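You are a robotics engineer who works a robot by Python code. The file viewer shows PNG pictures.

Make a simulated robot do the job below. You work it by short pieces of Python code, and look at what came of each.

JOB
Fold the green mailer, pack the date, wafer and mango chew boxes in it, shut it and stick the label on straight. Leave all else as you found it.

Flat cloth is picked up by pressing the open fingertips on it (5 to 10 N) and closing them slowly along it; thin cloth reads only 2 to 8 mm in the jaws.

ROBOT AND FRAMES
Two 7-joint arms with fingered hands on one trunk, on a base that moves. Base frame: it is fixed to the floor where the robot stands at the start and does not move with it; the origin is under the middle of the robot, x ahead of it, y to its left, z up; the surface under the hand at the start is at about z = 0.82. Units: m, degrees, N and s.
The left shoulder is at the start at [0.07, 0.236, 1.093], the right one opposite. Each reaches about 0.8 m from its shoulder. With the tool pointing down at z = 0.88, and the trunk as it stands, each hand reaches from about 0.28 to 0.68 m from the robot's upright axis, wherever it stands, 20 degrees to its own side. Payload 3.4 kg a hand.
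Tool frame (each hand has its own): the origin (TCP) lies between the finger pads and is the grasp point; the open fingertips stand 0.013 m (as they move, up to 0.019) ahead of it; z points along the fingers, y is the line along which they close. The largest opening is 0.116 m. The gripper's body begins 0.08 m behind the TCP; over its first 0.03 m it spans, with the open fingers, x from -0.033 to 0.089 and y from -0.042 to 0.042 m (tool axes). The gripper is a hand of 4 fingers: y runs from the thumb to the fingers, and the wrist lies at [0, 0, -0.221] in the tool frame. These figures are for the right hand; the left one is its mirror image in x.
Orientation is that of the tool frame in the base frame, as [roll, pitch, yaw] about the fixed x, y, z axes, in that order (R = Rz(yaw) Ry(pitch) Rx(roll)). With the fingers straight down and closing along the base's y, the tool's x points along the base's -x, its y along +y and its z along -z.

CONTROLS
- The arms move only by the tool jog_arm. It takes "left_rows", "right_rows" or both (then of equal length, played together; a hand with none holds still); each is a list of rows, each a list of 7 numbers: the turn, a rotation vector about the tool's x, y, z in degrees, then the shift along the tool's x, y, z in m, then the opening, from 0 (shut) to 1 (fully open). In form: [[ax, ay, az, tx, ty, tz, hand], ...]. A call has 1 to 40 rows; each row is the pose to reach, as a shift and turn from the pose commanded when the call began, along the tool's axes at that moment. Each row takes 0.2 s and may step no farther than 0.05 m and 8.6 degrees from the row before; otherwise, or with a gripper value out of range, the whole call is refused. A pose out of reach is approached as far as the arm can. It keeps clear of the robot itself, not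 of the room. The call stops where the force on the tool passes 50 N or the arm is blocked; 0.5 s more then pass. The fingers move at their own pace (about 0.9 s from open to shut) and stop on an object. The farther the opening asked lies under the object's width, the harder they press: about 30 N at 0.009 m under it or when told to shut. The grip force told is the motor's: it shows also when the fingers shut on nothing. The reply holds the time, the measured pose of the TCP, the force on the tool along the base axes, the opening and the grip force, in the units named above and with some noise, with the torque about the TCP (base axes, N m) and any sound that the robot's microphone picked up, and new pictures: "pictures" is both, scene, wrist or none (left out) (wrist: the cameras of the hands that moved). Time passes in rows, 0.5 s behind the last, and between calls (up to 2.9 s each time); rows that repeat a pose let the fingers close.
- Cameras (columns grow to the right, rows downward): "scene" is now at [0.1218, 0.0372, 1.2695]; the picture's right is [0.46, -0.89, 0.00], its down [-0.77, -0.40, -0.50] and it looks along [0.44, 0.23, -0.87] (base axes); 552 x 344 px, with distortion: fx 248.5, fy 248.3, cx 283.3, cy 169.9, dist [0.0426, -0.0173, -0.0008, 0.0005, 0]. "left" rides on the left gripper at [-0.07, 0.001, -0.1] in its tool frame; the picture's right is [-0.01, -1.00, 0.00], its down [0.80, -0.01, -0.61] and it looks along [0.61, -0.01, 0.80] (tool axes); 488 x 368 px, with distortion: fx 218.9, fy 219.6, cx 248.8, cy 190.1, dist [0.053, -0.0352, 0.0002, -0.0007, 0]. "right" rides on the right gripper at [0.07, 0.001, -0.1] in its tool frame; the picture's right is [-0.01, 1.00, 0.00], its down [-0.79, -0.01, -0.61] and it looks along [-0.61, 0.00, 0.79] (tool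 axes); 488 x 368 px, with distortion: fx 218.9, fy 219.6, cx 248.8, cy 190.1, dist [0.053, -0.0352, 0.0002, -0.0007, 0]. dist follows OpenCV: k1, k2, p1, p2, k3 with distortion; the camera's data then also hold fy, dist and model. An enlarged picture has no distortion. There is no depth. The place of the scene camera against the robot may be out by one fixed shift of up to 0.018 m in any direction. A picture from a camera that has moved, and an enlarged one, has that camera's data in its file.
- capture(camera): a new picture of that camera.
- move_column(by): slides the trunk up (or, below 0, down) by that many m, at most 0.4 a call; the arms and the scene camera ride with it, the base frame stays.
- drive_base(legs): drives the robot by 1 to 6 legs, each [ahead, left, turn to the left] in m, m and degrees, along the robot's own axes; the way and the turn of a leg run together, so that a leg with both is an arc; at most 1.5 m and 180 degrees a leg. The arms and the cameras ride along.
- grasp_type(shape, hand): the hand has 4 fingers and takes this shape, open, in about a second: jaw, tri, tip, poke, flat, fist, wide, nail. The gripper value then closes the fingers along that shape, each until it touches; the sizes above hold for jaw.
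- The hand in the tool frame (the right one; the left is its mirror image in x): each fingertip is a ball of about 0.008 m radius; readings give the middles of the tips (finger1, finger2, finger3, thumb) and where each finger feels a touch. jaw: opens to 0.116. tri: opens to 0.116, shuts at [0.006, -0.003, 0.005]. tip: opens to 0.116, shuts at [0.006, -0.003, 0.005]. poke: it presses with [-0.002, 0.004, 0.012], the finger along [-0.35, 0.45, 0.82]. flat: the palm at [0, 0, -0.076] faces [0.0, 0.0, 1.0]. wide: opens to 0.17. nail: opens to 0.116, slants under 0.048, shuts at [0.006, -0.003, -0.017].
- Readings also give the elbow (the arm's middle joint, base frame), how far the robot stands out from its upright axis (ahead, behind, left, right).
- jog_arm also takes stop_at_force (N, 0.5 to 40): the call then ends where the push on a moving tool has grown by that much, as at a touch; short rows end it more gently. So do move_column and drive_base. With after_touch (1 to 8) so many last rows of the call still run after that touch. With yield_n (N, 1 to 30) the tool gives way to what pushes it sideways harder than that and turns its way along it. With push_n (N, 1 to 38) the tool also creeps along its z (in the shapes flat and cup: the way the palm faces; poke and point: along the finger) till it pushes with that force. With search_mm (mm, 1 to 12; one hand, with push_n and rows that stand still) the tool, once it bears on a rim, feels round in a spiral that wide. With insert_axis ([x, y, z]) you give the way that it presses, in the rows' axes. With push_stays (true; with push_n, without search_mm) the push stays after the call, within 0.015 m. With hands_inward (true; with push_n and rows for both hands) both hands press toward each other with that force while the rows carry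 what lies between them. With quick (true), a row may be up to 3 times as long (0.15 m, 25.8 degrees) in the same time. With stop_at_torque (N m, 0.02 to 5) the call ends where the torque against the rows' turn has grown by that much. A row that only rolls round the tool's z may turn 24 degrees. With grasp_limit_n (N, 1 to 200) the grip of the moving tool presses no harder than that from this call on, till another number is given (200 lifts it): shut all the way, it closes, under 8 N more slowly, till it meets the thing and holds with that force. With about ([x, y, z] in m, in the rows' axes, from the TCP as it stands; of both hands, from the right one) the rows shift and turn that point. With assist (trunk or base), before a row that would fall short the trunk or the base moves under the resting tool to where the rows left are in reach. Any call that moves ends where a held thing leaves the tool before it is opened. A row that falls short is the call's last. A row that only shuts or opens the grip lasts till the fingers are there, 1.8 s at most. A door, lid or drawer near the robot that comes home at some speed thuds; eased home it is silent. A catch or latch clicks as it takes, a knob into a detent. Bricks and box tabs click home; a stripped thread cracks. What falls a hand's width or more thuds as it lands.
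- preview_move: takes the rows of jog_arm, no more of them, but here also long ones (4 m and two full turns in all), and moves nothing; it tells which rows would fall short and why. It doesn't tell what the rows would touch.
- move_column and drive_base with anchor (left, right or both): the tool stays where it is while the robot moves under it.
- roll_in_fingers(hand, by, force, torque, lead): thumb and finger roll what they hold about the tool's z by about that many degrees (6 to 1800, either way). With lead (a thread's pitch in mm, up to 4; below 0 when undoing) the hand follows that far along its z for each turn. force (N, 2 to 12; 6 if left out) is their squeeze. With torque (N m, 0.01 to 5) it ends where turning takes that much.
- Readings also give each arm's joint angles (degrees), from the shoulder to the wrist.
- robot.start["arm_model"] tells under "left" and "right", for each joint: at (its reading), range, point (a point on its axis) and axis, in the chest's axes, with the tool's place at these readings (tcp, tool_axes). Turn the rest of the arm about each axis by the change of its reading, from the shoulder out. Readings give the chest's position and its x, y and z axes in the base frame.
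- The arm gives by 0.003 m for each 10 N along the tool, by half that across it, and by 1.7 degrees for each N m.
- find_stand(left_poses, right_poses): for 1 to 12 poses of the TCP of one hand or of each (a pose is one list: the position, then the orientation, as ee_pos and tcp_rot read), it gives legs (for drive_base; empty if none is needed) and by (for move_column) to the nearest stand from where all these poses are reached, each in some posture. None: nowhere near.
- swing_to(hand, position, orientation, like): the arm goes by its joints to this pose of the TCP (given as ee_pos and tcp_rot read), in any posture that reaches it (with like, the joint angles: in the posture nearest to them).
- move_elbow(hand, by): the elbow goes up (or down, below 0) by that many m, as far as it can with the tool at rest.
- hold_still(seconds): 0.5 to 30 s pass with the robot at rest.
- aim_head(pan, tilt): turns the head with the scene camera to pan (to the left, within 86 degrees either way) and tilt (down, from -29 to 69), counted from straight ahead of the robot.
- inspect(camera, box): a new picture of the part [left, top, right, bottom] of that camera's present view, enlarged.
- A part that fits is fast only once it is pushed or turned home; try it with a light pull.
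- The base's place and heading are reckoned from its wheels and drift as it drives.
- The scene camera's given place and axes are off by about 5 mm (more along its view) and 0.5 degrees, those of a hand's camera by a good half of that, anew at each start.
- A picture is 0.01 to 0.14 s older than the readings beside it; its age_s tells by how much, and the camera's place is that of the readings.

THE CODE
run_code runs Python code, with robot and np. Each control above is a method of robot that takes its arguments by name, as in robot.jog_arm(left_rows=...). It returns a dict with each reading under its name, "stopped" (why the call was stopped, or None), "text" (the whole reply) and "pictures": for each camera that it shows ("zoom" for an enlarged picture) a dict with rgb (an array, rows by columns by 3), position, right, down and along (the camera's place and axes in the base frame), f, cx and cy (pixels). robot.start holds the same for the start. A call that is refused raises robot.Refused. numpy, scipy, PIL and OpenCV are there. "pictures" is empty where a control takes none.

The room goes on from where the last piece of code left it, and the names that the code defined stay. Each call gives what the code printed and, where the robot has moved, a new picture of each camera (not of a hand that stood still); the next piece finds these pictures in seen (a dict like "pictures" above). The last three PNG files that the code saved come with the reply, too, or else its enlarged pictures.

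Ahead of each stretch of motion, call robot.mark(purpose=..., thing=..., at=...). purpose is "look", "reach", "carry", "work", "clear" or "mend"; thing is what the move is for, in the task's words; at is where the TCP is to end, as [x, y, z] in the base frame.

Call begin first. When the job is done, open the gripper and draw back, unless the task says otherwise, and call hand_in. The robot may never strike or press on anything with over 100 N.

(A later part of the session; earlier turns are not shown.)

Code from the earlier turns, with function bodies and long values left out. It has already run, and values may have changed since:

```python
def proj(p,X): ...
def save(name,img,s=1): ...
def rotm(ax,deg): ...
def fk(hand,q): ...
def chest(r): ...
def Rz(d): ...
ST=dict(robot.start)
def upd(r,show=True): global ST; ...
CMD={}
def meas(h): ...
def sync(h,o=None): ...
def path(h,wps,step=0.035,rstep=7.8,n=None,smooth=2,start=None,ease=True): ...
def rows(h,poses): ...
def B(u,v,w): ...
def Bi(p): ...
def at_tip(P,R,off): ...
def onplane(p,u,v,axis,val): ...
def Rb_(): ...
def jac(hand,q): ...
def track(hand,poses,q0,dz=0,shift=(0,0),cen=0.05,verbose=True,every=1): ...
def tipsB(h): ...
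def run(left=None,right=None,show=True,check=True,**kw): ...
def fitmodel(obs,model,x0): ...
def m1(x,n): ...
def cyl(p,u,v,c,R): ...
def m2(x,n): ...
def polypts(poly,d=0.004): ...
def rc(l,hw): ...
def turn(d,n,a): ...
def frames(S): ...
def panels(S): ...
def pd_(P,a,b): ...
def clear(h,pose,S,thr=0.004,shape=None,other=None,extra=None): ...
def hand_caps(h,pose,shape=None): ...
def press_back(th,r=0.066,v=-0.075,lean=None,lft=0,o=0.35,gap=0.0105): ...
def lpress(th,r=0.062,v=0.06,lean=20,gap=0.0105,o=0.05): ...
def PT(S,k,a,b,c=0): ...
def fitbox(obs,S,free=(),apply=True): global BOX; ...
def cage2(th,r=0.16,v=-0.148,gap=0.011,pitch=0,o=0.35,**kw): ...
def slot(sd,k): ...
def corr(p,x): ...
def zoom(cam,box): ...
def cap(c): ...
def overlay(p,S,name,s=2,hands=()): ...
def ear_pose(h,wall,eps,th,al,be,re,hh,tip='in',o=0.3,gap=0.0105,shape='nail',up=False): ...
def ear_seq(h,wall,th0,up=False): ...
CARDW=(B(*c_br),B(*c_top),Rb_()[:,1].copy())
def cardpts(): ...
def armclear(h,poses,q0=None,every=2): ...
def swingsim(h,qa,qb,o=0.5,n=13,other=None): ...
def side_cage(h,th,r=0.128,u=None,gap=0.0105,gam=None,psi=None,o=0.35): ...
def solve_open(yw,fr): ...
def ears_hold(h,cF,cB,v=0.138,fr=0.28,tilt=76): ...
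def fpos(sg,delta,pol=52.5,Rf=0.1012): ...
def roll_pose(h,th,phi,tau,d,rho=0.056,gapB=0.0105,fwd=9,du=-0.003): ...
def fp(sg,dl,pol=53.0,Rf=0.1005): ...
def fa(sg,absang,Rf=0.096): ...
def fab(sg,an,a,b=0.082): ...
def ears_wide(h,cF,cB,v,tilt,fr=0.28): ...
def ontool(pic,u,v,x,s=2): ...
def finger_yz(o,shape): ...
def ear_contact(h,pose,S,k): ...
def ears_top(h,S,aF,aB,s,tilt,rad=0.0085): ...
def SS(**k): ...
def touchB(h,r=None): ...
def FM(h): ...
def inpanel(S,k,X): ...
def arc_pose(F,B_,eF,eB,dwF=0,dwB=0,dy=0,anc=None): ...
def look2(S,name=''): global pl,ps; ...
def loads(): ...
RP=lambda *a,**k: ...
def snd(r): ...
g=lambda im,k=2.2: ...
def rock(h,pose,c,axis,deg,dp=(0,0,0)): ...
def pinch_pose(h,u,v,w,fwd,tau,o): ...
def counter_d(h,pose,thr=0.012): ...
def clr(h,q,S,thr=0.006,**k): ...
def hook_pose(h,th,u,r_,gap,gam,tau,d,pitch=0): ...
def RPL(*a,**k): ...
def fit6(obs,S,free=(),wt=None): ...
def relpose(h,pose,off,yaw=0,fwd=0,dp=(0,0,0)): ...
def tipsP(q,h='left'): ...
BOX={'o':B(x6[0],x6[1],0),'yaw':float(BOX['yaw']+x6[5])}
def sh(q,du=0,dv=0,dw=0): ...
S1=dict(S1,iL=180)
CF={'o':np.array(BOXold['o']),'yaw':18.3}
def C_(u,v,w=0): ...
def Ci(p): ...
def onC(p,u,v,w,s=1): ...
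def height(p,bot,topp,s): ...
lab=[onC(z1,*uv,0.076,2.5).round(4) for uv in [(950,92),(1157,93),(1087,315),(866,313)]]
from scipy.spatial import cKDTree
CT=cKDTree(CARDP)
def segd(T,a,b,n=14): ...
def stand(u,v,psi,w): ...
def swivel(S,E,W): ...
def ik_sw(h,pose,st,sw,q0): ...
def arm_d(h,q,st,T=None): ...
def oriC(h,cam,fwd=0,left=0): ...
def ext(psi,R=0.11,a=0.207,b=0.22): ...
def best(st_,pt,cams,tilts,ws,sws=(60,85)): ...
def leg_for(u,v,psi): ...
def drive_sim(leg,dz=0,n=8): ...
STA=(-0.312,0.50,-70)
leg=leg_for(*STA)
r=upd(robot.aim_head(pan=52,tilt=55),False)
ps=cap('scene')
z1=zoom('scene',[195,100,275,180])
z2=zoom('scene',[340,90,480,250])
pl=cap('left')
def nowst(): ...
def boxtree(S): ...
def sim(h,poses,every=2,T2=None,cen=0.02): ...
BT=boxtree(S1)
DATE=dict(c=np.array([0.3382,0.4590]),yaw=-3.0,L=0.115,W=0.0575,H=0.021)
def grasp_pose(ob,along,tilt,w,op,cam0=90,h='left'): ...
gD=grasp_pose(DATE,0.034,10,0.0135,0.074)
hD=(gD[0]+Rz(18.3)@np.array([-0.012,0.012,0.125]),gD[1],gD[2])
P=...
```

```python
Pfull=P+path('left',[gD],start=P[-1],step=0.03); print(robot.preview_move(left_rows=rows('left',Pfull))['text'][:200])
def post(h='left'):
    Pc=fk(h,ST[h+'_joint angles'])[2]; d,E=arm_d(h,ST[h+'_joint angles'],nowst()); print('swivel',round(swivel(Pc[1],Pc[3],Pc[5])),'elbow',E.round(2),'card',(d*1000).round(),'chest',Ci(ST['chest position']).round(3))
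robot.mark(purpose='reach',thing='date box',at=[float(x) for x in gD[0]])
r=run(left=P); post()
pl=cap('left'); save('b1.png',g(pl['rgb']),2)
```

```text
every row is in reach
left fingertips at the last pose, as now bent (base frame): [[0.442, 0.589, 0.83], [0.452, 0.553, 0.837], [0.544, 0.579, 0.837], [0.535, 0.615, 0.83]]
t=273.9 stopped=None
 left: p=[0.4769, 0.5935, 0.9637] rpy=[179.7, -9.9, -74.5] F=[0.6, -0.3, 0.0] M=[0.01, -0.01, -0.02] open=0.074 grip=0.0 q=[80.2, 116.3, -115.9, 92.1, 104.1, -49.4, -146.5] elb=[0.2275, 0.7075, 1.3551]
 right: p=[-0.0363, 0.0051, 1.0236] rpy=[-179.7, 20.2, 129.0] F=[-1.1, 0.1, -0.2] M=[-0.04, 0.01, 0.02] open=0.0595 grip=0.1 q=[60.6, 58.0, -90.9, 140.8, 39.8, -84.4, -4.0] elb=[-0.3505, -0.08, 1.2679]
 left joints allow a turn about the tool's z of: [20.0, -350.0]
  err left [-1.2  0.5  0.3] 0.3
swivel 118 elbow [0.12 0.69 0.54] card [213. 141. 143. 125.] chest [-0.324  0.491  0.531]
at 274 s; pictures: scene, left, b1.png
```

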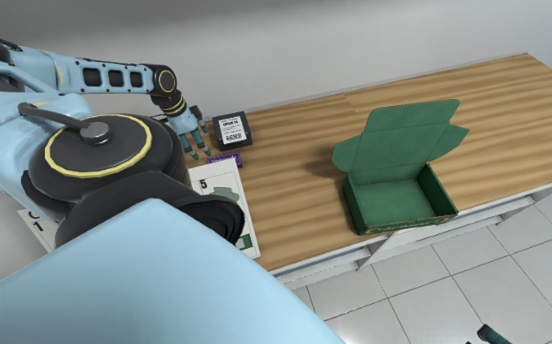

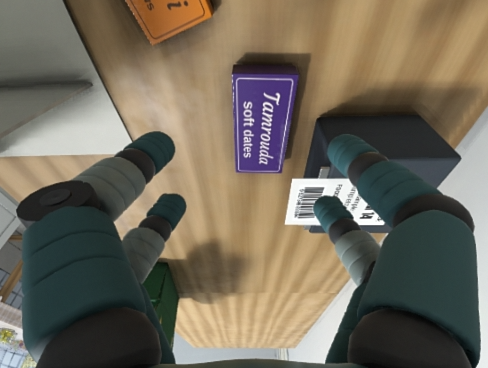

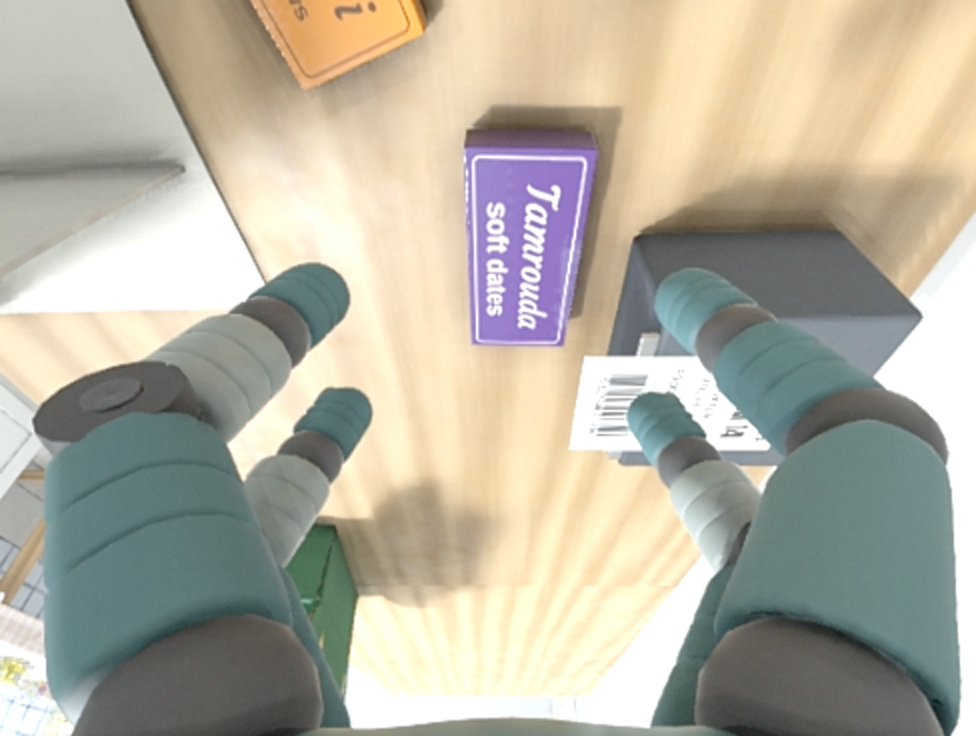

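```python
s=2
print('dates h',height(pl,(468,129),(464,146),s),height(pl,(592,130),(598,149),s))
D=np.array([onC(pl,*uv,0.021,s) for uv in [(464,146),(598,149),(564,346),(472,345)]]); print(D.round(4),D.mean(0).round(4))
print('disp',height(pl,(634,236),(660,300),s),onC(pl,834,231,0,s).round(4),onC(pl,921,318,0.073,s).round(4))
print('label',[onC(pl,*uv,0.076,s).round(4).tolist() for uv in [(584,356),(569,449)]],'bar',onC(pl,650,334,0.073,s).round(4))
print('mango',[onC(pl,*uv,0.0135,s).round(4).tolist() for uv in [(304,90),(424,35),(250,0),(410,0)]])
print('card foot',onC(pl,130,0,0.003,s).round(3),onC(pl,262,278,0.003,s).round(3),onC(pl,10,313,0.003,s).round(3),'strut',onC(pl,184,168,0.003,s).round(3))
zl=zoom('left',[270,150,400,240]); save('b1.png',zl['rgb'],2)
```

```text
dates h (array([0.3118, 0.5205, 0.    ]), np.float64(0.0215), np.float64(0.0006)) (array([0.3698, 0.5179, 0.    ]), np.float64(0.0225), np.float64(0.0004))
[[0.3112 0.5206 0.021 ]
 [0.3697 0.5172 0.021 ]
 [0.3634 0.4012 0.021 ]
 [0.3048 0.4039 0.021 ]] [0.3373 0.4607 0.021 ]
disp (array([0.3996, 0.4635, 0.    ]), np.float64(0.059), np.float64(0.0005)) [0.5076 0.4619 0.    ] [0.5097 0.4607 0.073 ]
label [[0.3647, 0.4452, 0.076], [0.3637, 0.3672, 0.076]] bar [0.3941 0.4554 0.073 ]
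mango [[0.2461, 0.5414, 0.0135], [0.299, 0.5578, 0.0135], [0.2363, 0.5707, 0.0135], [0.2955, 0.5682, 0.0135]]
card foot [0.184 0.573 0.003] [0.182 0.445 0.003] [0.006 0.424 0.003] strut [0.171 0.508 0.003]
at 274 s; pictures: b1.png
```

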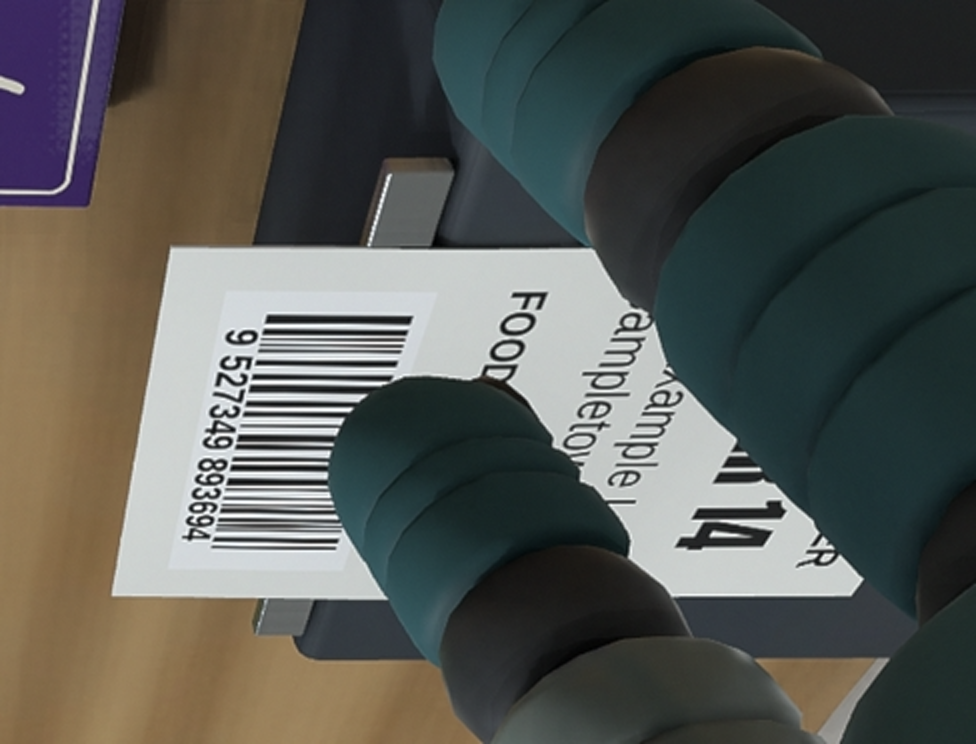

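```python
DATE=dict(c=np.array([0.3373,0.4607]),yaw=-3.1,L=0.1165,W=0.0586,H=0.0215)
gD=grasp_pose(DATE,0.033,10,0.014,0.075)
P=path('left',[(gD[0]+[0,0,0.05],gD[1],gD[2]),gD],step=0.025); P+=[(gD[0],gD[1],0.045/0.17)]
robot.mark(purpose='reach',thing='date box',at=[float(x) for x in gD[0]])
r=run(left=P,grasp_limit_n=16); post(); print(ST['left_fingertips'],[None if t is None else Ci(B(*t)).round(4).tolist() for t in touchB('left')])
pl=cap('left'); save('b1.png',g(pl['rgb']),2)
```

```text
t=277.1 stopped=None
 left: p=[0.4904, 0.5851, 0.8412] rpy=[-180.0, -9.8, -74.7] F=[0.2, 0.3, 0.2] M=[-0.02, 0.0, -0.05] open=0.0522 grip=15.7 q=[60.1, 87.9, -127.7, 69.3, 149.3, -26.7, -173.4] elb=[0.3118, 0.6258, 1.3168]
 right: p=[-0.0363, 0.0051, 1.0236] rpy=[-179.7, 20.2, 129.0] F=[0.4, -0.7, 0.1] M=[0.03, 0.02, -0.01] open=0.0595 grip=0.0 q=[62.1, 58.2, -91.4, 141.5, 40.8, -84.6, -3.7] elb=[-0.3503, -0.0817, 1.2688]
 left_touch: [[-0.0189, 0.0289, 0.005], [0.0192, 0.0293, 0.0054], [0.0191, -0.0296, 0.0038], [-0.0185, -0.0288, 0.0041]]
 left joints allow a turn about the tool's z of: [0.0, -340.0]
  err left [-1.8 -0.7  2.3] 0.2
swivel 152 elbow [0.18 0.59 0.5 ] card [174.  98. 130. 130.] chest [-0.322  0.491  0.527]
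[[-0.0196, 0.0342, 0.005], [0.019, 0.034, 0.0054], [0.0191, -0.034, 0.0053], [-0.0187, -0.0331, 0.0044]] [[0.3093, 0.5137, 0.0131], [0.3069, 0.4762, 0.0191], [0.3657, 0.4734, 0.0207], [0.3669, 0.5104, 0.014]]
at 277 s; pictures: scene, left, b1.png
```

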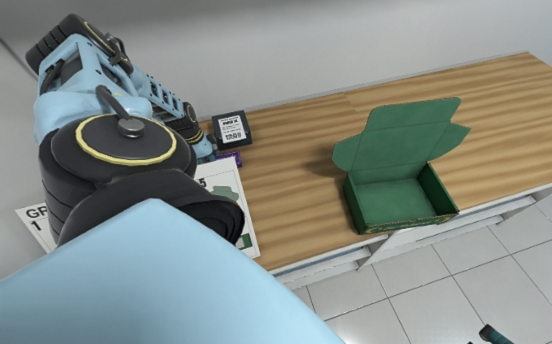

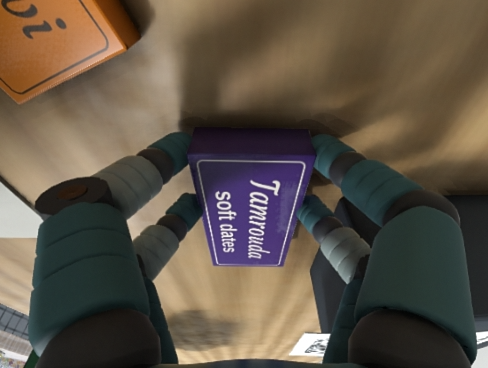

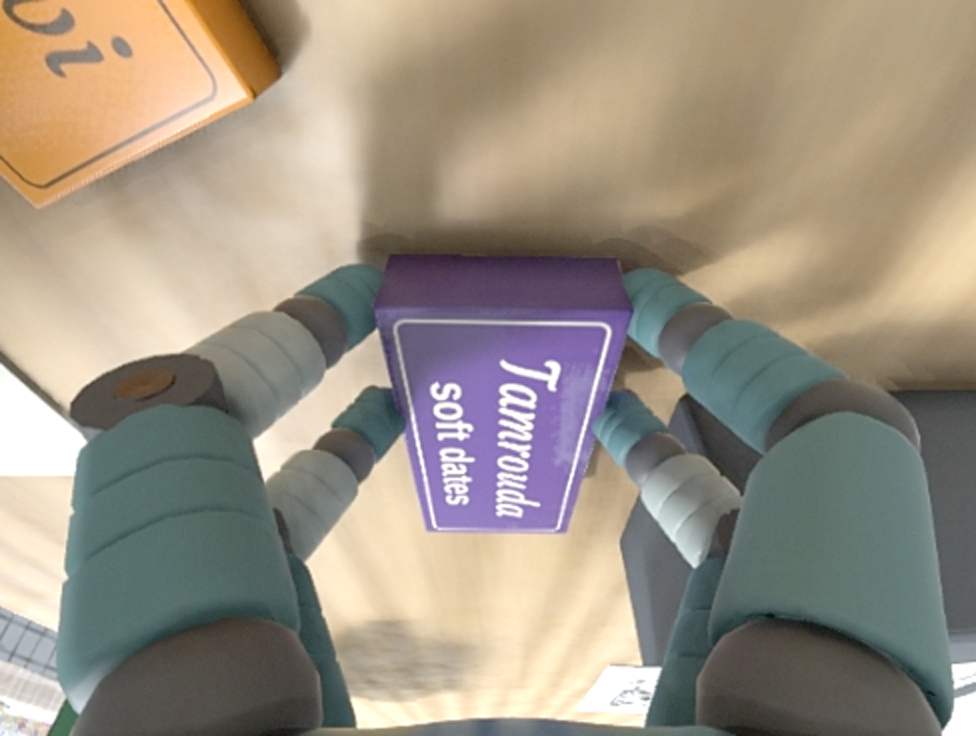

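```python
BOX={'o':B(-0.003,-0.003,0),'yaw':BOX['yaw']}; BT=boxtree(S1)
dyaw=BOX['yaw']-CF['yaw']
def place_pose(gp,ob,u,v,w,yaw=0):
    """the grasp pose carried along with the object to (u,v) in the mailer, its underside at w"""
    Q=Rz(dyaw+yaw-ob['yaw']); c0=C_(*ob['c'],0); return (B(u,v,w)+Q@(gp[0]-c0),Q@gp[1],gp[2])
def up(q,dz,du=0,dv=0,o=None): return (q[0]+Rz(CF['yaw'])@np.array([du,dv,dz]),q[1],q[2] if o is None else o)
gM=(meas('left')[0],gD[1],CMD['left'][2])
pD=place_pose(gM,DATE,0,0.030,0.0025); print(Bi(pD[0]),clear('left',(pD[0],pD[1],0.07/0.17),S1,thr=0.015))
W=[up(CMD['left'],0.04,-0.016),up(CMD['left'],0.13,-0.03,-0.01),(C_(0.25,0.40,0.21),gD[1]),(C_(0.14,0.315,0.225),gD[1]),(C_(0.04,0.24,0.20),pD[1]),up(pD,0.135,-0.002,0.05),up(pD,0.095),pD]
P=path('left',W,step=0.04); print(len(P),robot.preview_move(left_rows=rows('left',P))['text'][:120]); _=sim('left',P,T2=BT)
def load_d(P,gp,ob,T):
    c0=C_(*ob['c'],0); pts=np.array([c0+Rz(CF['yaw']+ob['yaw'])@np.array([a*ob['W']/2,b*ob['L']/2,h_]) for a in (-1,0,1) for b in (-1,-.5,0,.5,1) for h_ in (0,ob['H'])]); loc=(pts-gp[0])@gp[1]
    return [round(T.query(q[0]+loc@q[1].T)[0].min()*1000) for q in P]
print('load-lid',load_d(P,gM,DATE,BT)); print('load-card',load_d(P,gM,DATE,CT))
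```

```text
[-0.0019  0.0637  0.0237] f1tip/base:4.5 thtip/base:4.5 f1tip/table:7.5 thtip/table:7.5 f2tip/base:11.2 f3tip/base:11.2 f2tip/table:14.1
22 every row is in reach
left fingertips at the last pose, as now bent (base frame): [[0.298, 0.087, 0.836], [0.304, 0.05, 
0 [0.332 0.495 0.037] [60, 92, -124, 74, 140, -27, -167] e 0 sw 148 card [185, 101, 123, 123] lid [451, 366, 356, 340]
2 [0.315 0.489 0.112] [62, 109, -110, 92, 112, -37, -146] e 0 sw 131 card [222, 122, 119, 119] lid [464, 369, 359, 322]
4 [0.289 0.456 0.17 ] [60, 116, -98, 105, 103, -45, -132] e 0 sw 122 card [244, 137, 127, 83] lid [464, 353, 343, 283]
6 [0.251 0.401 0.209] [58, 116, -88, 116, 96, -51, -116] e 0 sw 115 card [250, 143, 133, 35] lid [464, 318, 308, 219]
8 [0.19  0.353 0.218] [56, 112, -82, 127, 87, -54, -97] e 0 sw 111 card [244, 131, 121, 34] lid [464, 276, 266, 164]
10 [0.128 0.306 0.222] [54, 102, -76, 134, 78, -60, -79] e 0 sw 104 card [223, 146, 136, 42] lid [463, 243, 233, 114]
12 [0.067 0.26  0.207] [53, 86, -75, 134, 69, -67, -68] e 0 sw 94 card [183, 146, 162, 90] lid [434, 204, 194, 73]
14 [0.036 0.198 0.187] [54, 68, -75, 124, 65, -73, -65] e 0 sw 86 card [138, 128, 202, 146] lid [361, 156, 146, 51]
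16 [0.029 0.124 0.164] [56, 53, -75, 106, 64, -74, -68] e 0 sw 80 card [106, 113, 254, 209] lid [289, 100, 90, 41]
18 [0.029 0.06  0.12 ] [57, 39, -77, 84, 63, -70, -75] e 0 sw 78 card [92, 102, 298, 263] lid [234, 58, 48, 28]
20 [0.029 0.059 0.043] [51, 32, -79, 70, 60, -60, -80] e 0 sw 78 card [76, 86, 287, 259] lid [211, 51, 41, 16]
21 [0.029 0.059 0.024] [50, 30, -79, 66, 60, -58, -82] e 0 sw 77 card [75, 85, 284, 258] lid [206, 51, 41, 6]
load-lid [306, 287, 273, 263, 229, 196, 162, 129, 99, 73, 48, 37, 61, 86, 83, 74, 62, 43, 37, 34, 20, 1]
load-card [247, 218, 193, 168, 143, 117, 92, 69, 61, 74, 98, 122, 148, 176, 212, 248, 284, 315, 343, 343, 343, 343]
at 277 s; pictures: scene
```

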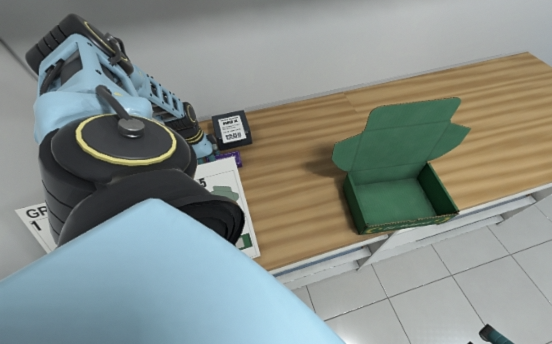

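```python
W[2]=(C_(0.26,0.39,0.215),gD[1]); W[3]=(C_(0.145,0.305,0.235),gD[1]); W[4]=(C_(0.04,0.24,0.205),pD[1])
P=path('left',W,step=0.036); print(len(P))
robot.mark(purpose='carry',thing='date box',at=[float(x) for x in pD[0]])
r=run(left=P); snd(r); post(); print(FM('left'),tipsB('left').round(4))
pl=cap('left'); overlay(pl,S1,'b1.png')
```

```text
25
t=283.4 stopped=None
 left: p=[0.3331, 0.0739, 0.8427] rpy=[180.0, -10.1, -81.4] F=[-0.6, -0.5, 0.2] M=[-0.09, 0.02, -0.07] open=0.0522 grip=16.1 q=[40.9, 27.9, -63.1, 67.1, 50.0, -63.7, -85.8] elb=[0.2803, 0.3997, 1.1645]
 right: p=[-0.0388, 0.0035, 1.0238] rpy=[-179.7, 20.2, 129.0] F=[0.3, -0.6, -1.4] M=[0.04, -0.01, -0.02] open=0.0595 grip=0.0 q=[62.8, 58.2, -92.3, 141.6, 40.7, -84.4, -3.2] elb=[-0.3507, -0.0828, 1.2705]
 left_touch: [[-0.0189, 0.0284, 0.0044], [0.019, 0.0283, 0.0049], [0.019, -0.0296, 0.0036], [-0.0189, -0.0294, 0.0039]]
 left joints allow a turn about the tool's z of: [90.0, -290.0]
  err left [-1.7 -0.8 -1. ] 0.1
SOUND: []
swivel 64 elbow [0.08 0.38 0.34] card [ 57.  67. 283. 258.] chest [-0.324  0.488  0.527]
(array([-0.7, -0.4,  0.2]), array([-0.09,  0.03, -0.07])) [[-0.0379  0.0816  0.0143]
 [-0.0378  0.0435  0.0207]
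 [ 0.0302  0.0434  0.0208]
 [ 0.0294  0.0808  0.0151]]
at 283 s; pictures: scene, left, b1.png
```

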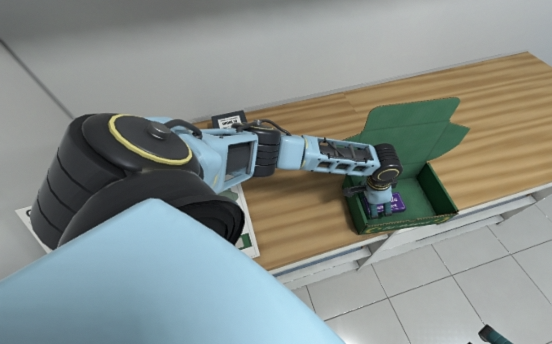

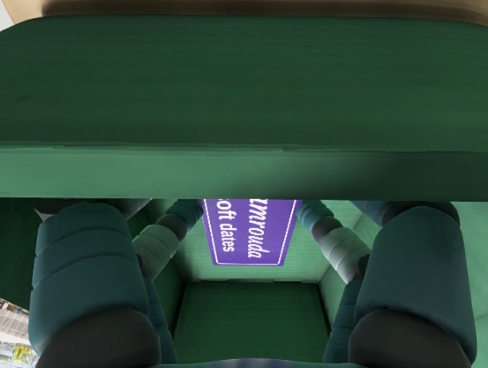

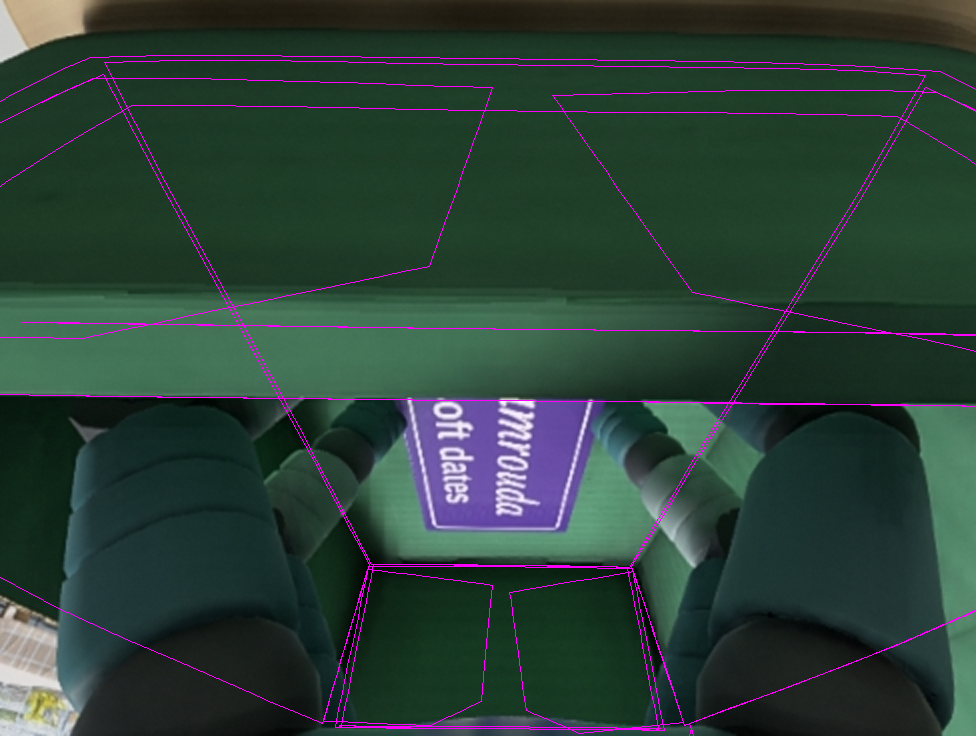

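```python
WAF=dict(c=np.array([0.441,0.712]),yaw=0.0,L=0.115,W=0.049,H=0.0175)
gW=grasp_pose(WAF,0.030,8,0.0115,0.07,cam0=180); print(Ci(gW[0]),(Rz(18.3).T@gW[1][:,2]).round(2))
hW=up(gW,0.125,-0.02,-0.005)
oD=(CMD['left'][0],CMD['left'][1],0.071/0.17)
W=[up(oD,0.10),up(oD,0.15,-0.003,0.07),(C_(0.05,0.24,0.21),oriC('left',95,left=-6),0.42),(C_(0.16,0.31,0.235),oriC('left',110,left=-3),0.41),(C_(0.29,0.41,0.215),oriC('left',135)),(C_(0.365,0.57,0.185),oriC('left',165,fwd=5)),hW]
P=[oD,oD]+path('left',W,step=0.042,start=oD); print(len(P),robot.preview_move(left_rows=rows('left',P))['text'][:120]); _=sim('left',P,T2=BT,every=2)
```

```text
[0.4103 0.712  0.0165] [ 0.14 -0.   -0.99]
26 every row is in reach
left fingertips at the last pose, as now bent (base frame): [[0.467, 0.765, 0.954], [0.503, 0.777,
0 [0.029 0.059 0.024] [41, 28, -63, 67, 50, -64, -86] e 0 sw 64 card [58, 68, 284, 258] lid [205, 51, 41, 6]
2 [0.029 0.059 0.043] [42, 30, -63, 71, 51, -66, -84] e 0 sw 64 card [56, 66, 287, 259] lid [209, 52, 42, 16]
4 [0.029 0.059 0.124] [47, 36, -62, 85, 55, -77, -80] e 0 sw 66 card [64, 74, 300, 265] lid [223, 59, 49, 28]
6 [0.026 0.125 0.171] [45, 51, -61, 107, 59, -81, -71] e 0 sw 71 card [77, 87, 257, 211] lid [279, 106, 96, 44]
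8 [0.041 0.2   0.197] [42, 66, -59, 123, 64, -81, -58] e 0 sw 79 card [117, 119, 214, 157] lid [349, 155, 145, 50]
10 [0.081 0.26  0.217] [39, 83, -56, 131, 72, -76, -54] e 0 sw 91 card [173, 152, 179, 110] lid [424, 193, 183, 78]
12 [0.148 0.302 0.232] [38, 98, -56, 127, 84, -69, -60] e 0 sw 103 card [223, 166, 161, 72] lid [458, 225, 215, 106]
14 [0.212 0.35  0.227] [36, 108, -60, 120, 92, -62, -65] e 0 sw 113 card [249, 157, 147, 55] lid [462, 265, 255, 144]
16 [0.276 0.399 0.217] [36, 111, -66, 109, 99, -58, -69] e 0 sw 120 card [256, 167, 157, 77] lid [462, 305, 295, 202]
18 [0.316 0.466 0.204] [37, 116, -76, 103, 104, -51, -70] e 0 sw 129 card [266, 177, 167, 90] lid [462, 358, 348, 277]
20 [0.35  0.539 0.191] [40, 118, -87, 95, 111, -44, -71] e 0 sw 135 card [268, 184, 176, 104] lid [462, 417, 407, 353]
22 [0.373 0.613 0.171] [48, 118, -101, 85, 118, -40, -77] e 0 sw 140 card [261, 178, 176, 115] lid [462, 476, 466, 427]
24 [0.387 0.689 0.147] [63, 117, -119, 72, 126, -39, -85] e 0 sw 142 card [238, 160, 170, 125] lid [462, 534, 527, 502]
25 [0.39  0.707 0.141] [70, 117, -124, 68, 126, -41, -87] e 0 sw 140 card [227, 154, 169, 129] lid [462, 545, 542, 520]
at 283 s; pictures: scene
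```

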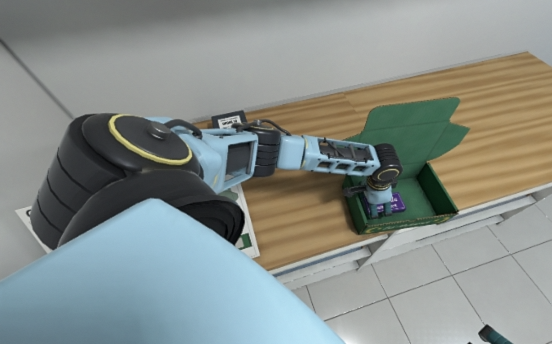

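```python
robot.mark(purpose='reach',thing='wafer box',at=[float(x) for x in gW[0]])
r=run(left=P); snd(r); post()
pl=cap('left'); save('b1.png',g(pl['rgb']),2); zs=zoom('scene',[335,140,465,245]); overlay(zs,S1,'b2.png')
```

```text
t=290.5 stopped=None
 left: p=[0.4729, 0.8038, 0.9632] rpy=[180.0, -8.2, 18.2] F=[0.0, 0.4, -0.4] M=[0.04, -0.02, 0.02] open=0.0701 grip=0.0 q=[53.9, 114.8, -119.3, 70.1, 140.8, -35.3, -93.4] elb=[0.2392, 0.6944, 1.3893]
 right: p=[-0.0369, 0.0038, 1.0244] rpy=[-179.7, 20.2, 129.0] F=[-0.8, -0.3, 0.4] M=[0.01, 0.02, 0.03] open=0.0595 grip=0.1 q=[63.1, 58.3, -92.1, 141.5, 41.3, -84.4, -3.4] elb=[-0.3511, -0.0818, 1.2688]
 left joints allow a turn about the tool's z of: [90.0, -270.0]
  err left [-1.2  0.2  1.7] 0.2
SOUND: []
swivel 152 elbow [0.13 0.68 0.57] card [241. 160. 166. 125.] chest [-0.324  0.491  0.525]
at 290 s; pictures: scene, left, b1.png, b2.png
```

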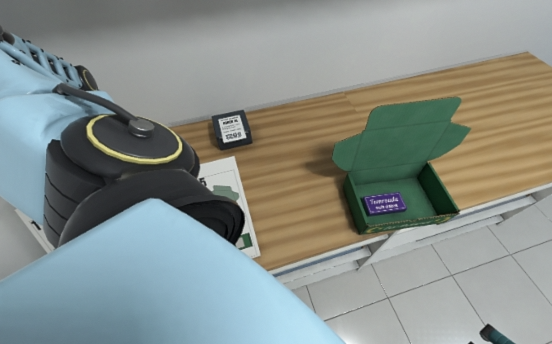

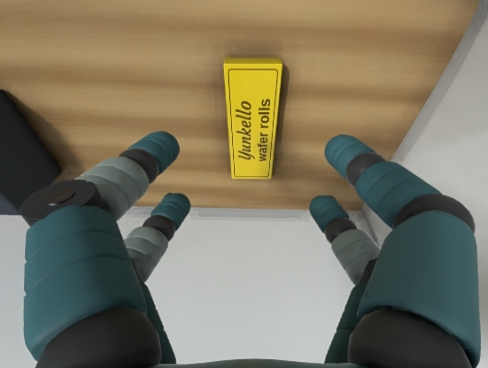

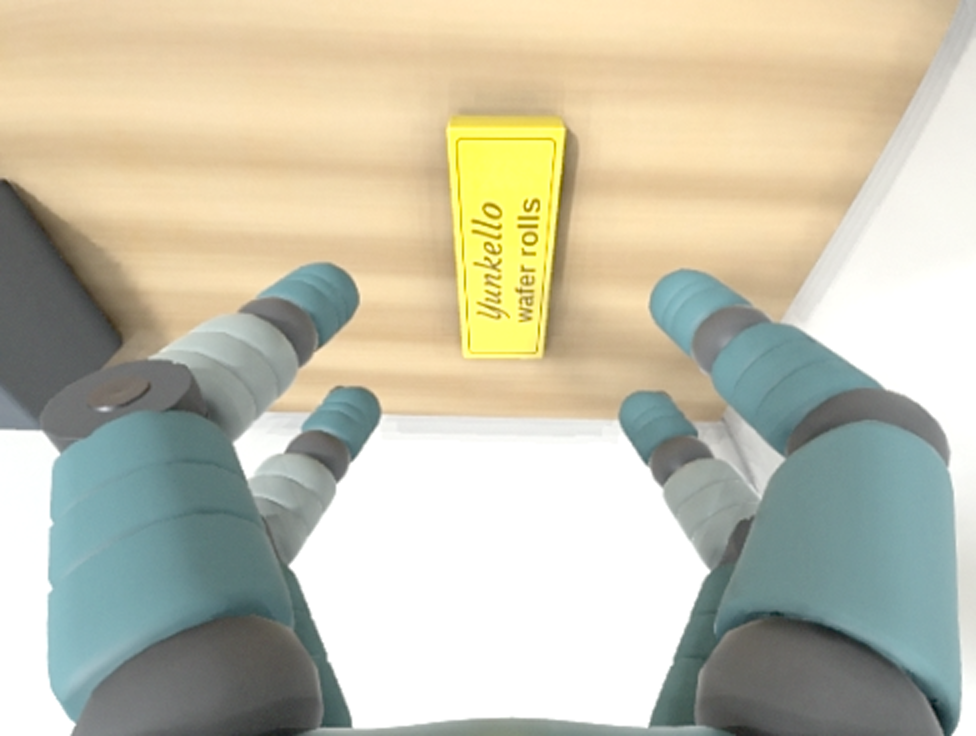

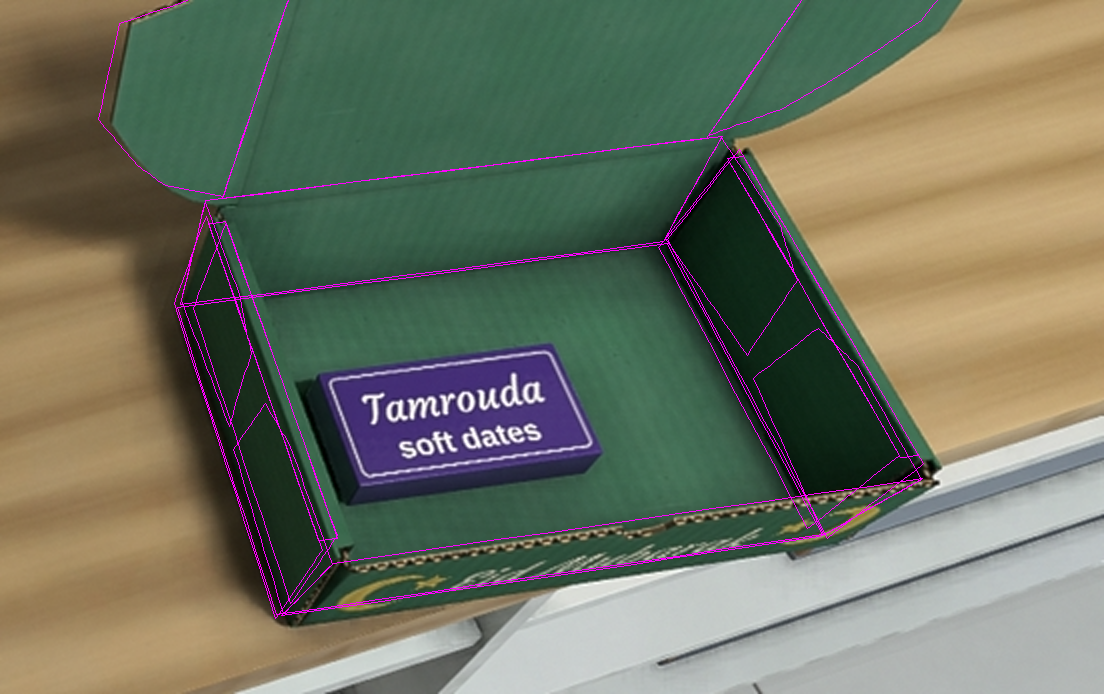

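```python
s=2
print('h',height(pl,(450,115),(446,127),s),height(pl,(562,116),(567,128),s))
D=np.array([onC(pl,*uv,0.017,s) for uv in [(446,127),(567,128),(543,358),(463,358)]]); print(D.round(4),D.mean(0).round(4))
WAF=dict(c=D.mean(0)[:2],yaw=float(np.degrees(np.arctan2((D[2,1]+D[3,1]-D[0,1]-D[1,1]),(D[2,0]+D[3,0]-D[0,0]-D[1,0])))),L=float(D[2:,0].mean()-D[:2,0].mean()),W=float(D[1,1]-D[0,1]),H=0.017); print(WAF)
for al in (0.02,0.03,0.036):
    gW=grasp_pose(WAF,al,7,0.0108,0.068,cam0=180); P=path('left',[up(gW,0.05),gW],step=0.025); print(al,Ci(gW[0]),robot.preview_move(left_rows=rows('left',P))['text'][:230].split('\n')[0])
_=sim('left',P)
print('dates in box',[onplane(zs,(u+.5)/2-.5,(v+.5)/2-.5,2,0.0245).round(3).tolist() for u,v in [(317,375),(552,345),(602,453),(358,486)]])
```

```text
h (array([0.3657, 0.6835, 0.    ]), np.float64(0.0175), np.float64(0.0003)) (array([0.3654, 0.7341, 0.    ]), np.float64(0.018), np.float64(0.0004))
[[0.3658 0.6832 0.017 ]
 [0.3655 0.7346 0.017 ]
 [0.4967 0.7356 0.017 ]
 [0.4976 0.6841 0.017 ]] [0.4314 0.7094 0.017 ]
{'c': array([0.4314, 0.7094]), 'yaw': 0.4241293051812735, 'L': 0.13153506114810826, 'W': 0.05145269556939247, 'H': 0.017}
0.02 [0.4108 0.7092 0.0158] left hand would fall short: row 4, 5, 6, 7 (row 4: joint 3, 5 at its end (1 is at the shoulder); short by 0.019 m and 0.0 degrees; another posture of the arm reaches the last pose; with assist the robot looks for a place from whic
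0.03 [0.4008 0.7091 0.0158] every row is in reach
0.036 [0.3948 0.7091 0.0158] every row is in reach
0 [0.391 0.707 0.132] [63, 114, -124, 67, 135, -37, -91] e 0 sw 148 card [228, 153, 166, 131] 
2 [0.393 0.708 0.089] [84, 110, -143, 58, 133, -38, -92] e 0 sw 145 card [186, 125, 158, 149] 
4 [0.395 0.709 0.046] [140, 133, -130, 46, 66, -63, -91] e 0 sw 75 card [75, 36, 155, 155] 
6 [0.395 0.709 0.016] [154, 134, -126, 34, 53, -62, -99] e 0 sw 58 card [52, 16, 157, 157] 
dates in box [[0.022, 0.082, 0.025], [0.021, -0.033, 0.024], [-0.036, -0.033, 0.024], [-0.035, 0.082, 0.024]]
at 290 s; pictures: scene
```

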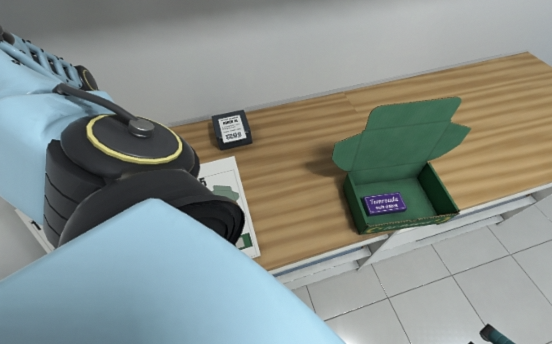

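```python
WAF['H']=0.0175; gW=grasp_pose(WAF,0.028,7,0.0108,0.068,cam0=180)
c,C=nowst(); d,E=arm_d('left',ST['left_joint angles'],(c+[0,0,-0.085],C)); print('after trunk',(d*1000).round())
robot.mark(purpose='reach',thing='wafer box',at=[float(x) for x in gW[0]])
def column(by,show=False):
    old={h:meas(h)[0] for h in ('left','right')}; r=upd(robot.move_column(by=by),show)
    for h in ('left','right'): CMD[h]=(CMD[h][0]+[0,0,by],CMD[h][1],CMD[h][2])
    print('column',r['stopped'],[(h,((meas(h)[0]-CMD[h][0])*1000).round(1).tolist()) for h in ('left','right')]); return r
column(-0.085)
P=path('left',[up(gW,0.018),gW],step=0.014); _=sim('left',P); print(robot.preview_move(left_rows=rows('left',P))['text'][:100])
```

```text
after trunk [158.  98. 144. 144.]
column None [('left', [-2.2, 0.1, 2.1]), ('right', [0.4, 0.8, 0.4])]
0 [0.393 0.707 0.052] [62, 114, -124, 67, 136, -37, -91] e 0 sw 148 card [148, 94, 150, 150] 
2 [0.403 0.709 0.032] [78, 111, -135, 58, 133, -41, -92] e 0 sw 144 card [116, 79, 164, 164] 
4 [0.403 0.709 0.016] [103, 118, -139, 55, 107, -49, -86] e 0 sw 121 card [77, 44, 165, 165] 
every row is in reach
left fingertips at the last pose, as now bent (base frame): [[0.48, 0.763, 0.8
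at 292 s; pictures: scene, right, left
```

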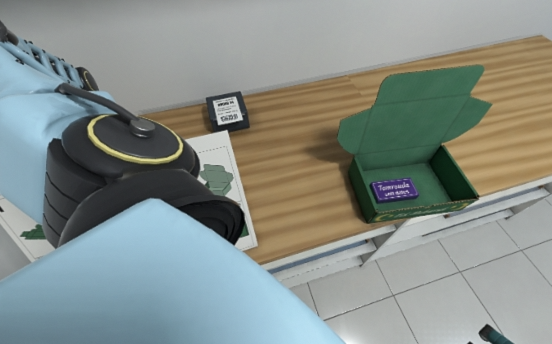

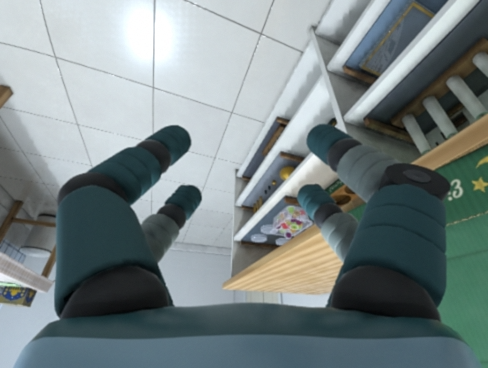

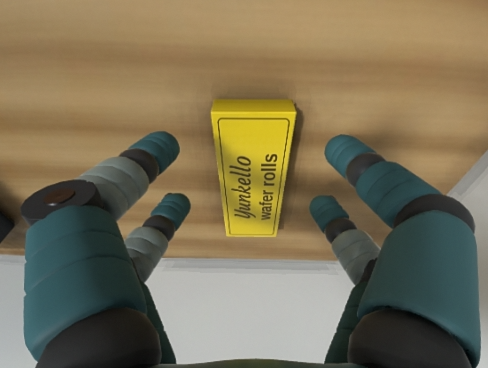

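```python
gW=grasp_pose(WAF,0.028,7,0.0098,0.068,cam0=180); gW=up(gW,0,0.001)
P=path('left',[up(gW,0.018),gW],step=0.014); P+=[(gW[0],gW[1],0.038/0.17)]
r=run(left=P); post(); print(ST['left_fingertips'],[None if t is None else Ci(B(*t)).round(4).tolist() for t in touchB('left')])
```

```text
t=294.6 stopped=None
 left: p=[0.4859, 0.809, 0.8372] rpy=[-179.9, -6.8, 18.6] F=[-0.4, 0.3, -0.4] M=[0.02, 0.01, 0.02] open=0.0444 grip=15.5 q=[68.8, 104.8, -138.5, 56.3, 150.6, -36.8, -100.0] elb=[0.2637, 0.6827, 1.2607]
 right: p=[-0.0366, 0.0042, 0.9396] rpy=[-179.7, 20.2, 129.0] F=[0.6, 0.3, 0.0] M=[-0.01, 0.05, 0.03] open=0.0595 grip=0.0 q=[62.5, 58.3, -91.7, 141.4, 41.1, -84.4, -3.7] elb=[-0.3511, -0.0781, 1.1842]
 left_touch: [[-0.0192, 0.025, 0.0035], [0.0193, 0.025, 0.0041], [0.0188, -0.0238, 0.0031], [-0.0191, -0.0242, 0.0043]]
 left joints allow a turn about the tool's z of: [80.0, -270.0]
  err left [-0.3 -0.9  2.4] 0.2
swivel 157 elbow [0.15 0.66 0.44] card [117.  80. 163. 163.] chest [-0.324  0.492  0.442]
[[-0.0193, 0.0295, 0.0041], [0.0186, 0.0301, 0.0039], [0.0192, -0.0303, 0.0036], [-0.0188, -0.0291, 0.004]] [[0.3847, 0.6833, 0.0114], [0.423, 0.6835, 0.0154], [0.4221, 0.7323, 0.0164], [0.3846, 0.7325, 0.0107]]
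at 295 s; pictures: scene, left
```

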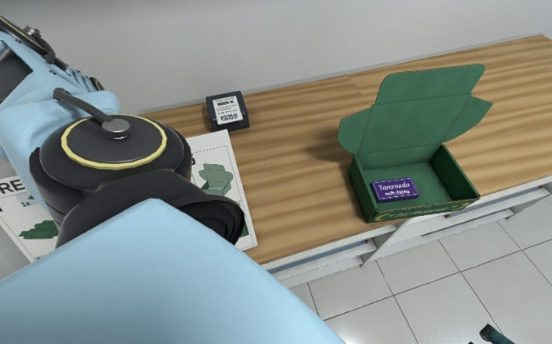

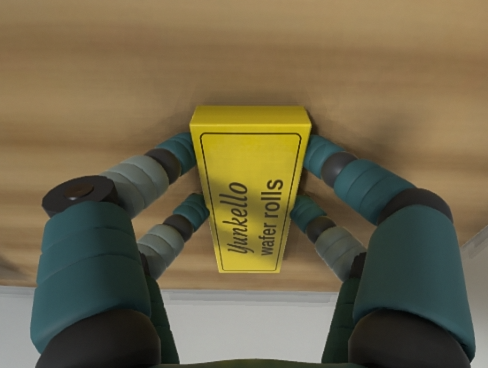

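```python
gM=(meas('left')[0],gW[1],CMD['left'][2])
WAF2=dict(WAF,yaw=WAF['yaw']+90)   # long side counted like the date box's
pW=place_pose(gM,WAF2,-0.002,0.028,0.0255); print(Bi(pW[0]),(Rb_().T@pW[1]).round(2),clear('left',(pW[0],pW[1],0.066/0.17),S1,thr=0.015))
robot.mark(purpose='carry',thing='wafer box',at=[float(x) for x in pW[0]])
column(0.085)
W=[(C_(0.385,0.68,0.155),gW[1]),(C_(0.355,0.55,0.195),oriC('left',160,fwd=5)),(C_(0.28,0.40,0.22),oriC('left',130)),(C_(0.15,0.31,0.24),oriC('left',100,left=-5)),(C_(0.04,0.245,0.21),pW[1]),up(pW,0.12,-0.002,0.05),up(pW,0.075),pW]
P=path('left',W,step=0.038); print(len(P),robot.preview_move(left_rows=rows('left',P))['text'][:120]); _=sim('left',P,T2=BT,every=3)
print('load-lid',load_d(P,gM,WAF2,BT)); print('load-card',load_d(P,gM,WAF2,CT))
```

```text
[-0.0027  0.0562  0.0427] [[ 0.   -1.    0.  ]
 [-0.99 -0.   -0.12]
 [ 0.12  0.   -0.99]] 
column None [('left', [-0.9, -1.0, 1.6]), ('right', [0.8, 0.7, -0.6])]
27 every row is in reach
left fingertips at the last pose, as now bent (base frame): [[0.301, 0.08, 0.858], [0.307, 0.043, 
0 [0.399 0.701 0.115] [67, 109, -130, 62, 139, -38, -92] e 0 sw 150 card [211, 148, 171, 145] lid [464, 530, 535, 519]
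3 [0.371 0.621 0.173] [50, 119, -102, 86, 116, -41, -74] e 0 sw 138 card [260, 177, 175, 113] lid [464, 482, 472, 434]
6 [0.34  0.519 0.2  ] [46, 119, -87, 99, 104, -49, -69] e 0 sw 129 card [264, 183, 174, 99] lid [464, 401, 391, 334]
9 [0.291 0.421 0.216] [45, 112, -74, 107, 97, -60, -70] e 0 sw 118 card [251, 172, 162, 80] lid [464, 323, 313, 226]
12 [0.209 0.351 0.231] [45, 107, -67, 121, 90, -64, -70] e 0 sw 110 card [241, 158, 148, 58] lid [464, 270, 260, 147]
15 [0.118 0.291 0.231] [44, 95, -61, 131, 80, -70, -68] e 0 sw 99 card [209, 163, 163, 74] lid [455, 222, 212, 105]
18 [0.038 0.228 0.204] [45, 72, -63, 129, 67, -79, -66] e 0 sw 84 card [137, 132, 200, 133] lid [379, 179, 169, 67]
21 [0.027 0.123 0.17 ] [53, 50, -68, 103, 63, -81, -70] e 0 sw 75 card [90, 100, 268, 217] lid [275, 101, 91, 42]
24 [0.027 0.051 0.098] [54, 32, -73, 74, 61, -72, -80] e 0 sw 73 card [87, 97, 314, 276] lid [213, 53, 45, 27]
26 [0.027 0.051 0.043] [51, 27, -74, 64, 59, -65, -83] e 0 sw 73 card [83, 93, 306, 272] lid [201, 52, 42, 16]
load-lid [556, 535, 506, 474, 442, 410, 378, 341, 300, 256, 211, 164, 118, 77, 51, 36, 39, 74, 91, 89, 84, 73, 56, 36, 28, 28, 24]
load-card [255, 230, 214, 200, 187, 175, 157, 139, 122, 106, 88, 70, 64, 70, 83, 99, 120, 142, 171, 205, 239, 273, 303, 328, 339, 338, 338]
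at 296 s; pictures: scene, right, left
```

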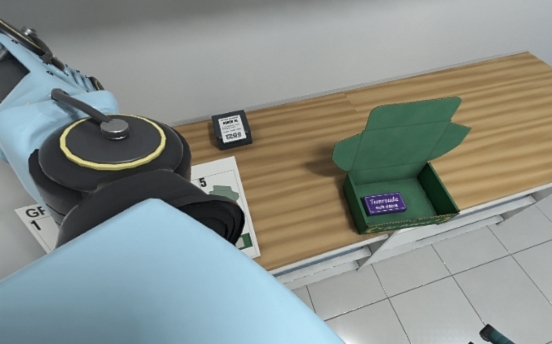

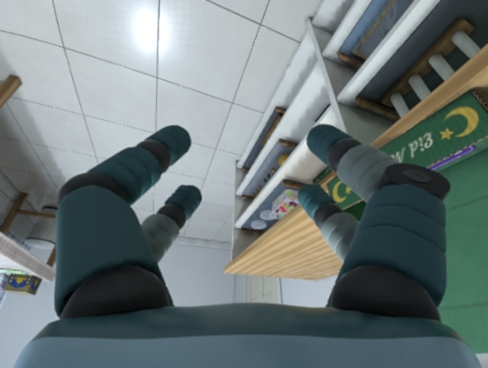

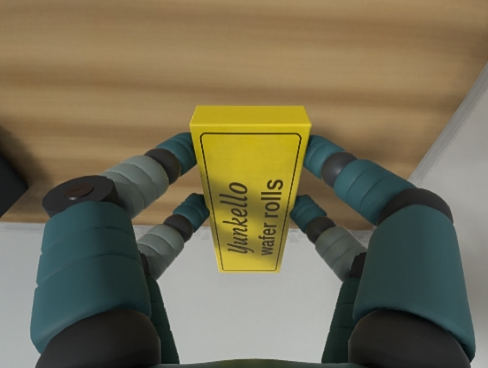

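```python
r=run(left=P); snd(r); post(); print(FM('left'),tipsB('left').round(4))
zs=zoom('scene',[335,140,465,245]); save('b2.png',zs['rgb'],1.6)
```

```text
t=303.1 stopped=None
 left: p=[0.3334, 0.0688, 0.862] rpy=[-180.0, -6.8, -81.4] F=[-0.1, 0.1, -0.3] M=[0.03, 0.02, -0.01] open=0.0443 grip=16.3 q=[43.8, 26.3, -62.5, 66.7, 50.8, -70.1, -85.6] elb=[0.2839, 0.3868, 1.1701]
 right: p=[-0.0386, 0.0036, 1.0242] rpy=[-179.7, 20.2, 129.0] F=[0.3, 0.6, 0.9] M=[0.02, -0.04, 0.03] open=0.0595 grip=0.1 q=[62.3, 58.2, -91.4, 141.8, 41.0, -84.9, -3.4] elb=[-0.3517, -0.0793, 1.268]
 left_touch: [[-0.0194, 0.0245, 0.004], [0.0175, 0.0248, 0.0042], [0.0188, -0.0246, 0.0038], [-0.0187, -0.0242, 0.004]]
 left joints allow a turn about the tool's z of: [90.0, -290.0]
  err left [-1.8  1.6 -0.7] 0.2
SOUND: []
swivel 62 elbow [0.08 0.37 0.35] card [ 66.  76. 304. 269.] chest [-0.323  0.489  0.524]
(array([-0.1,  0.1, -0.3]), array([ 0.03,  0.02, -0.01])) [[-0.0337  0.0767  0.0356]
 [-0.0343  0.0391  0.0403]
 [ 0.0261  0.0385  0.0407]
 [ 0.0249  0.0762  0.0358]]
at 303 s; pictures: scene, left, b2.png
```

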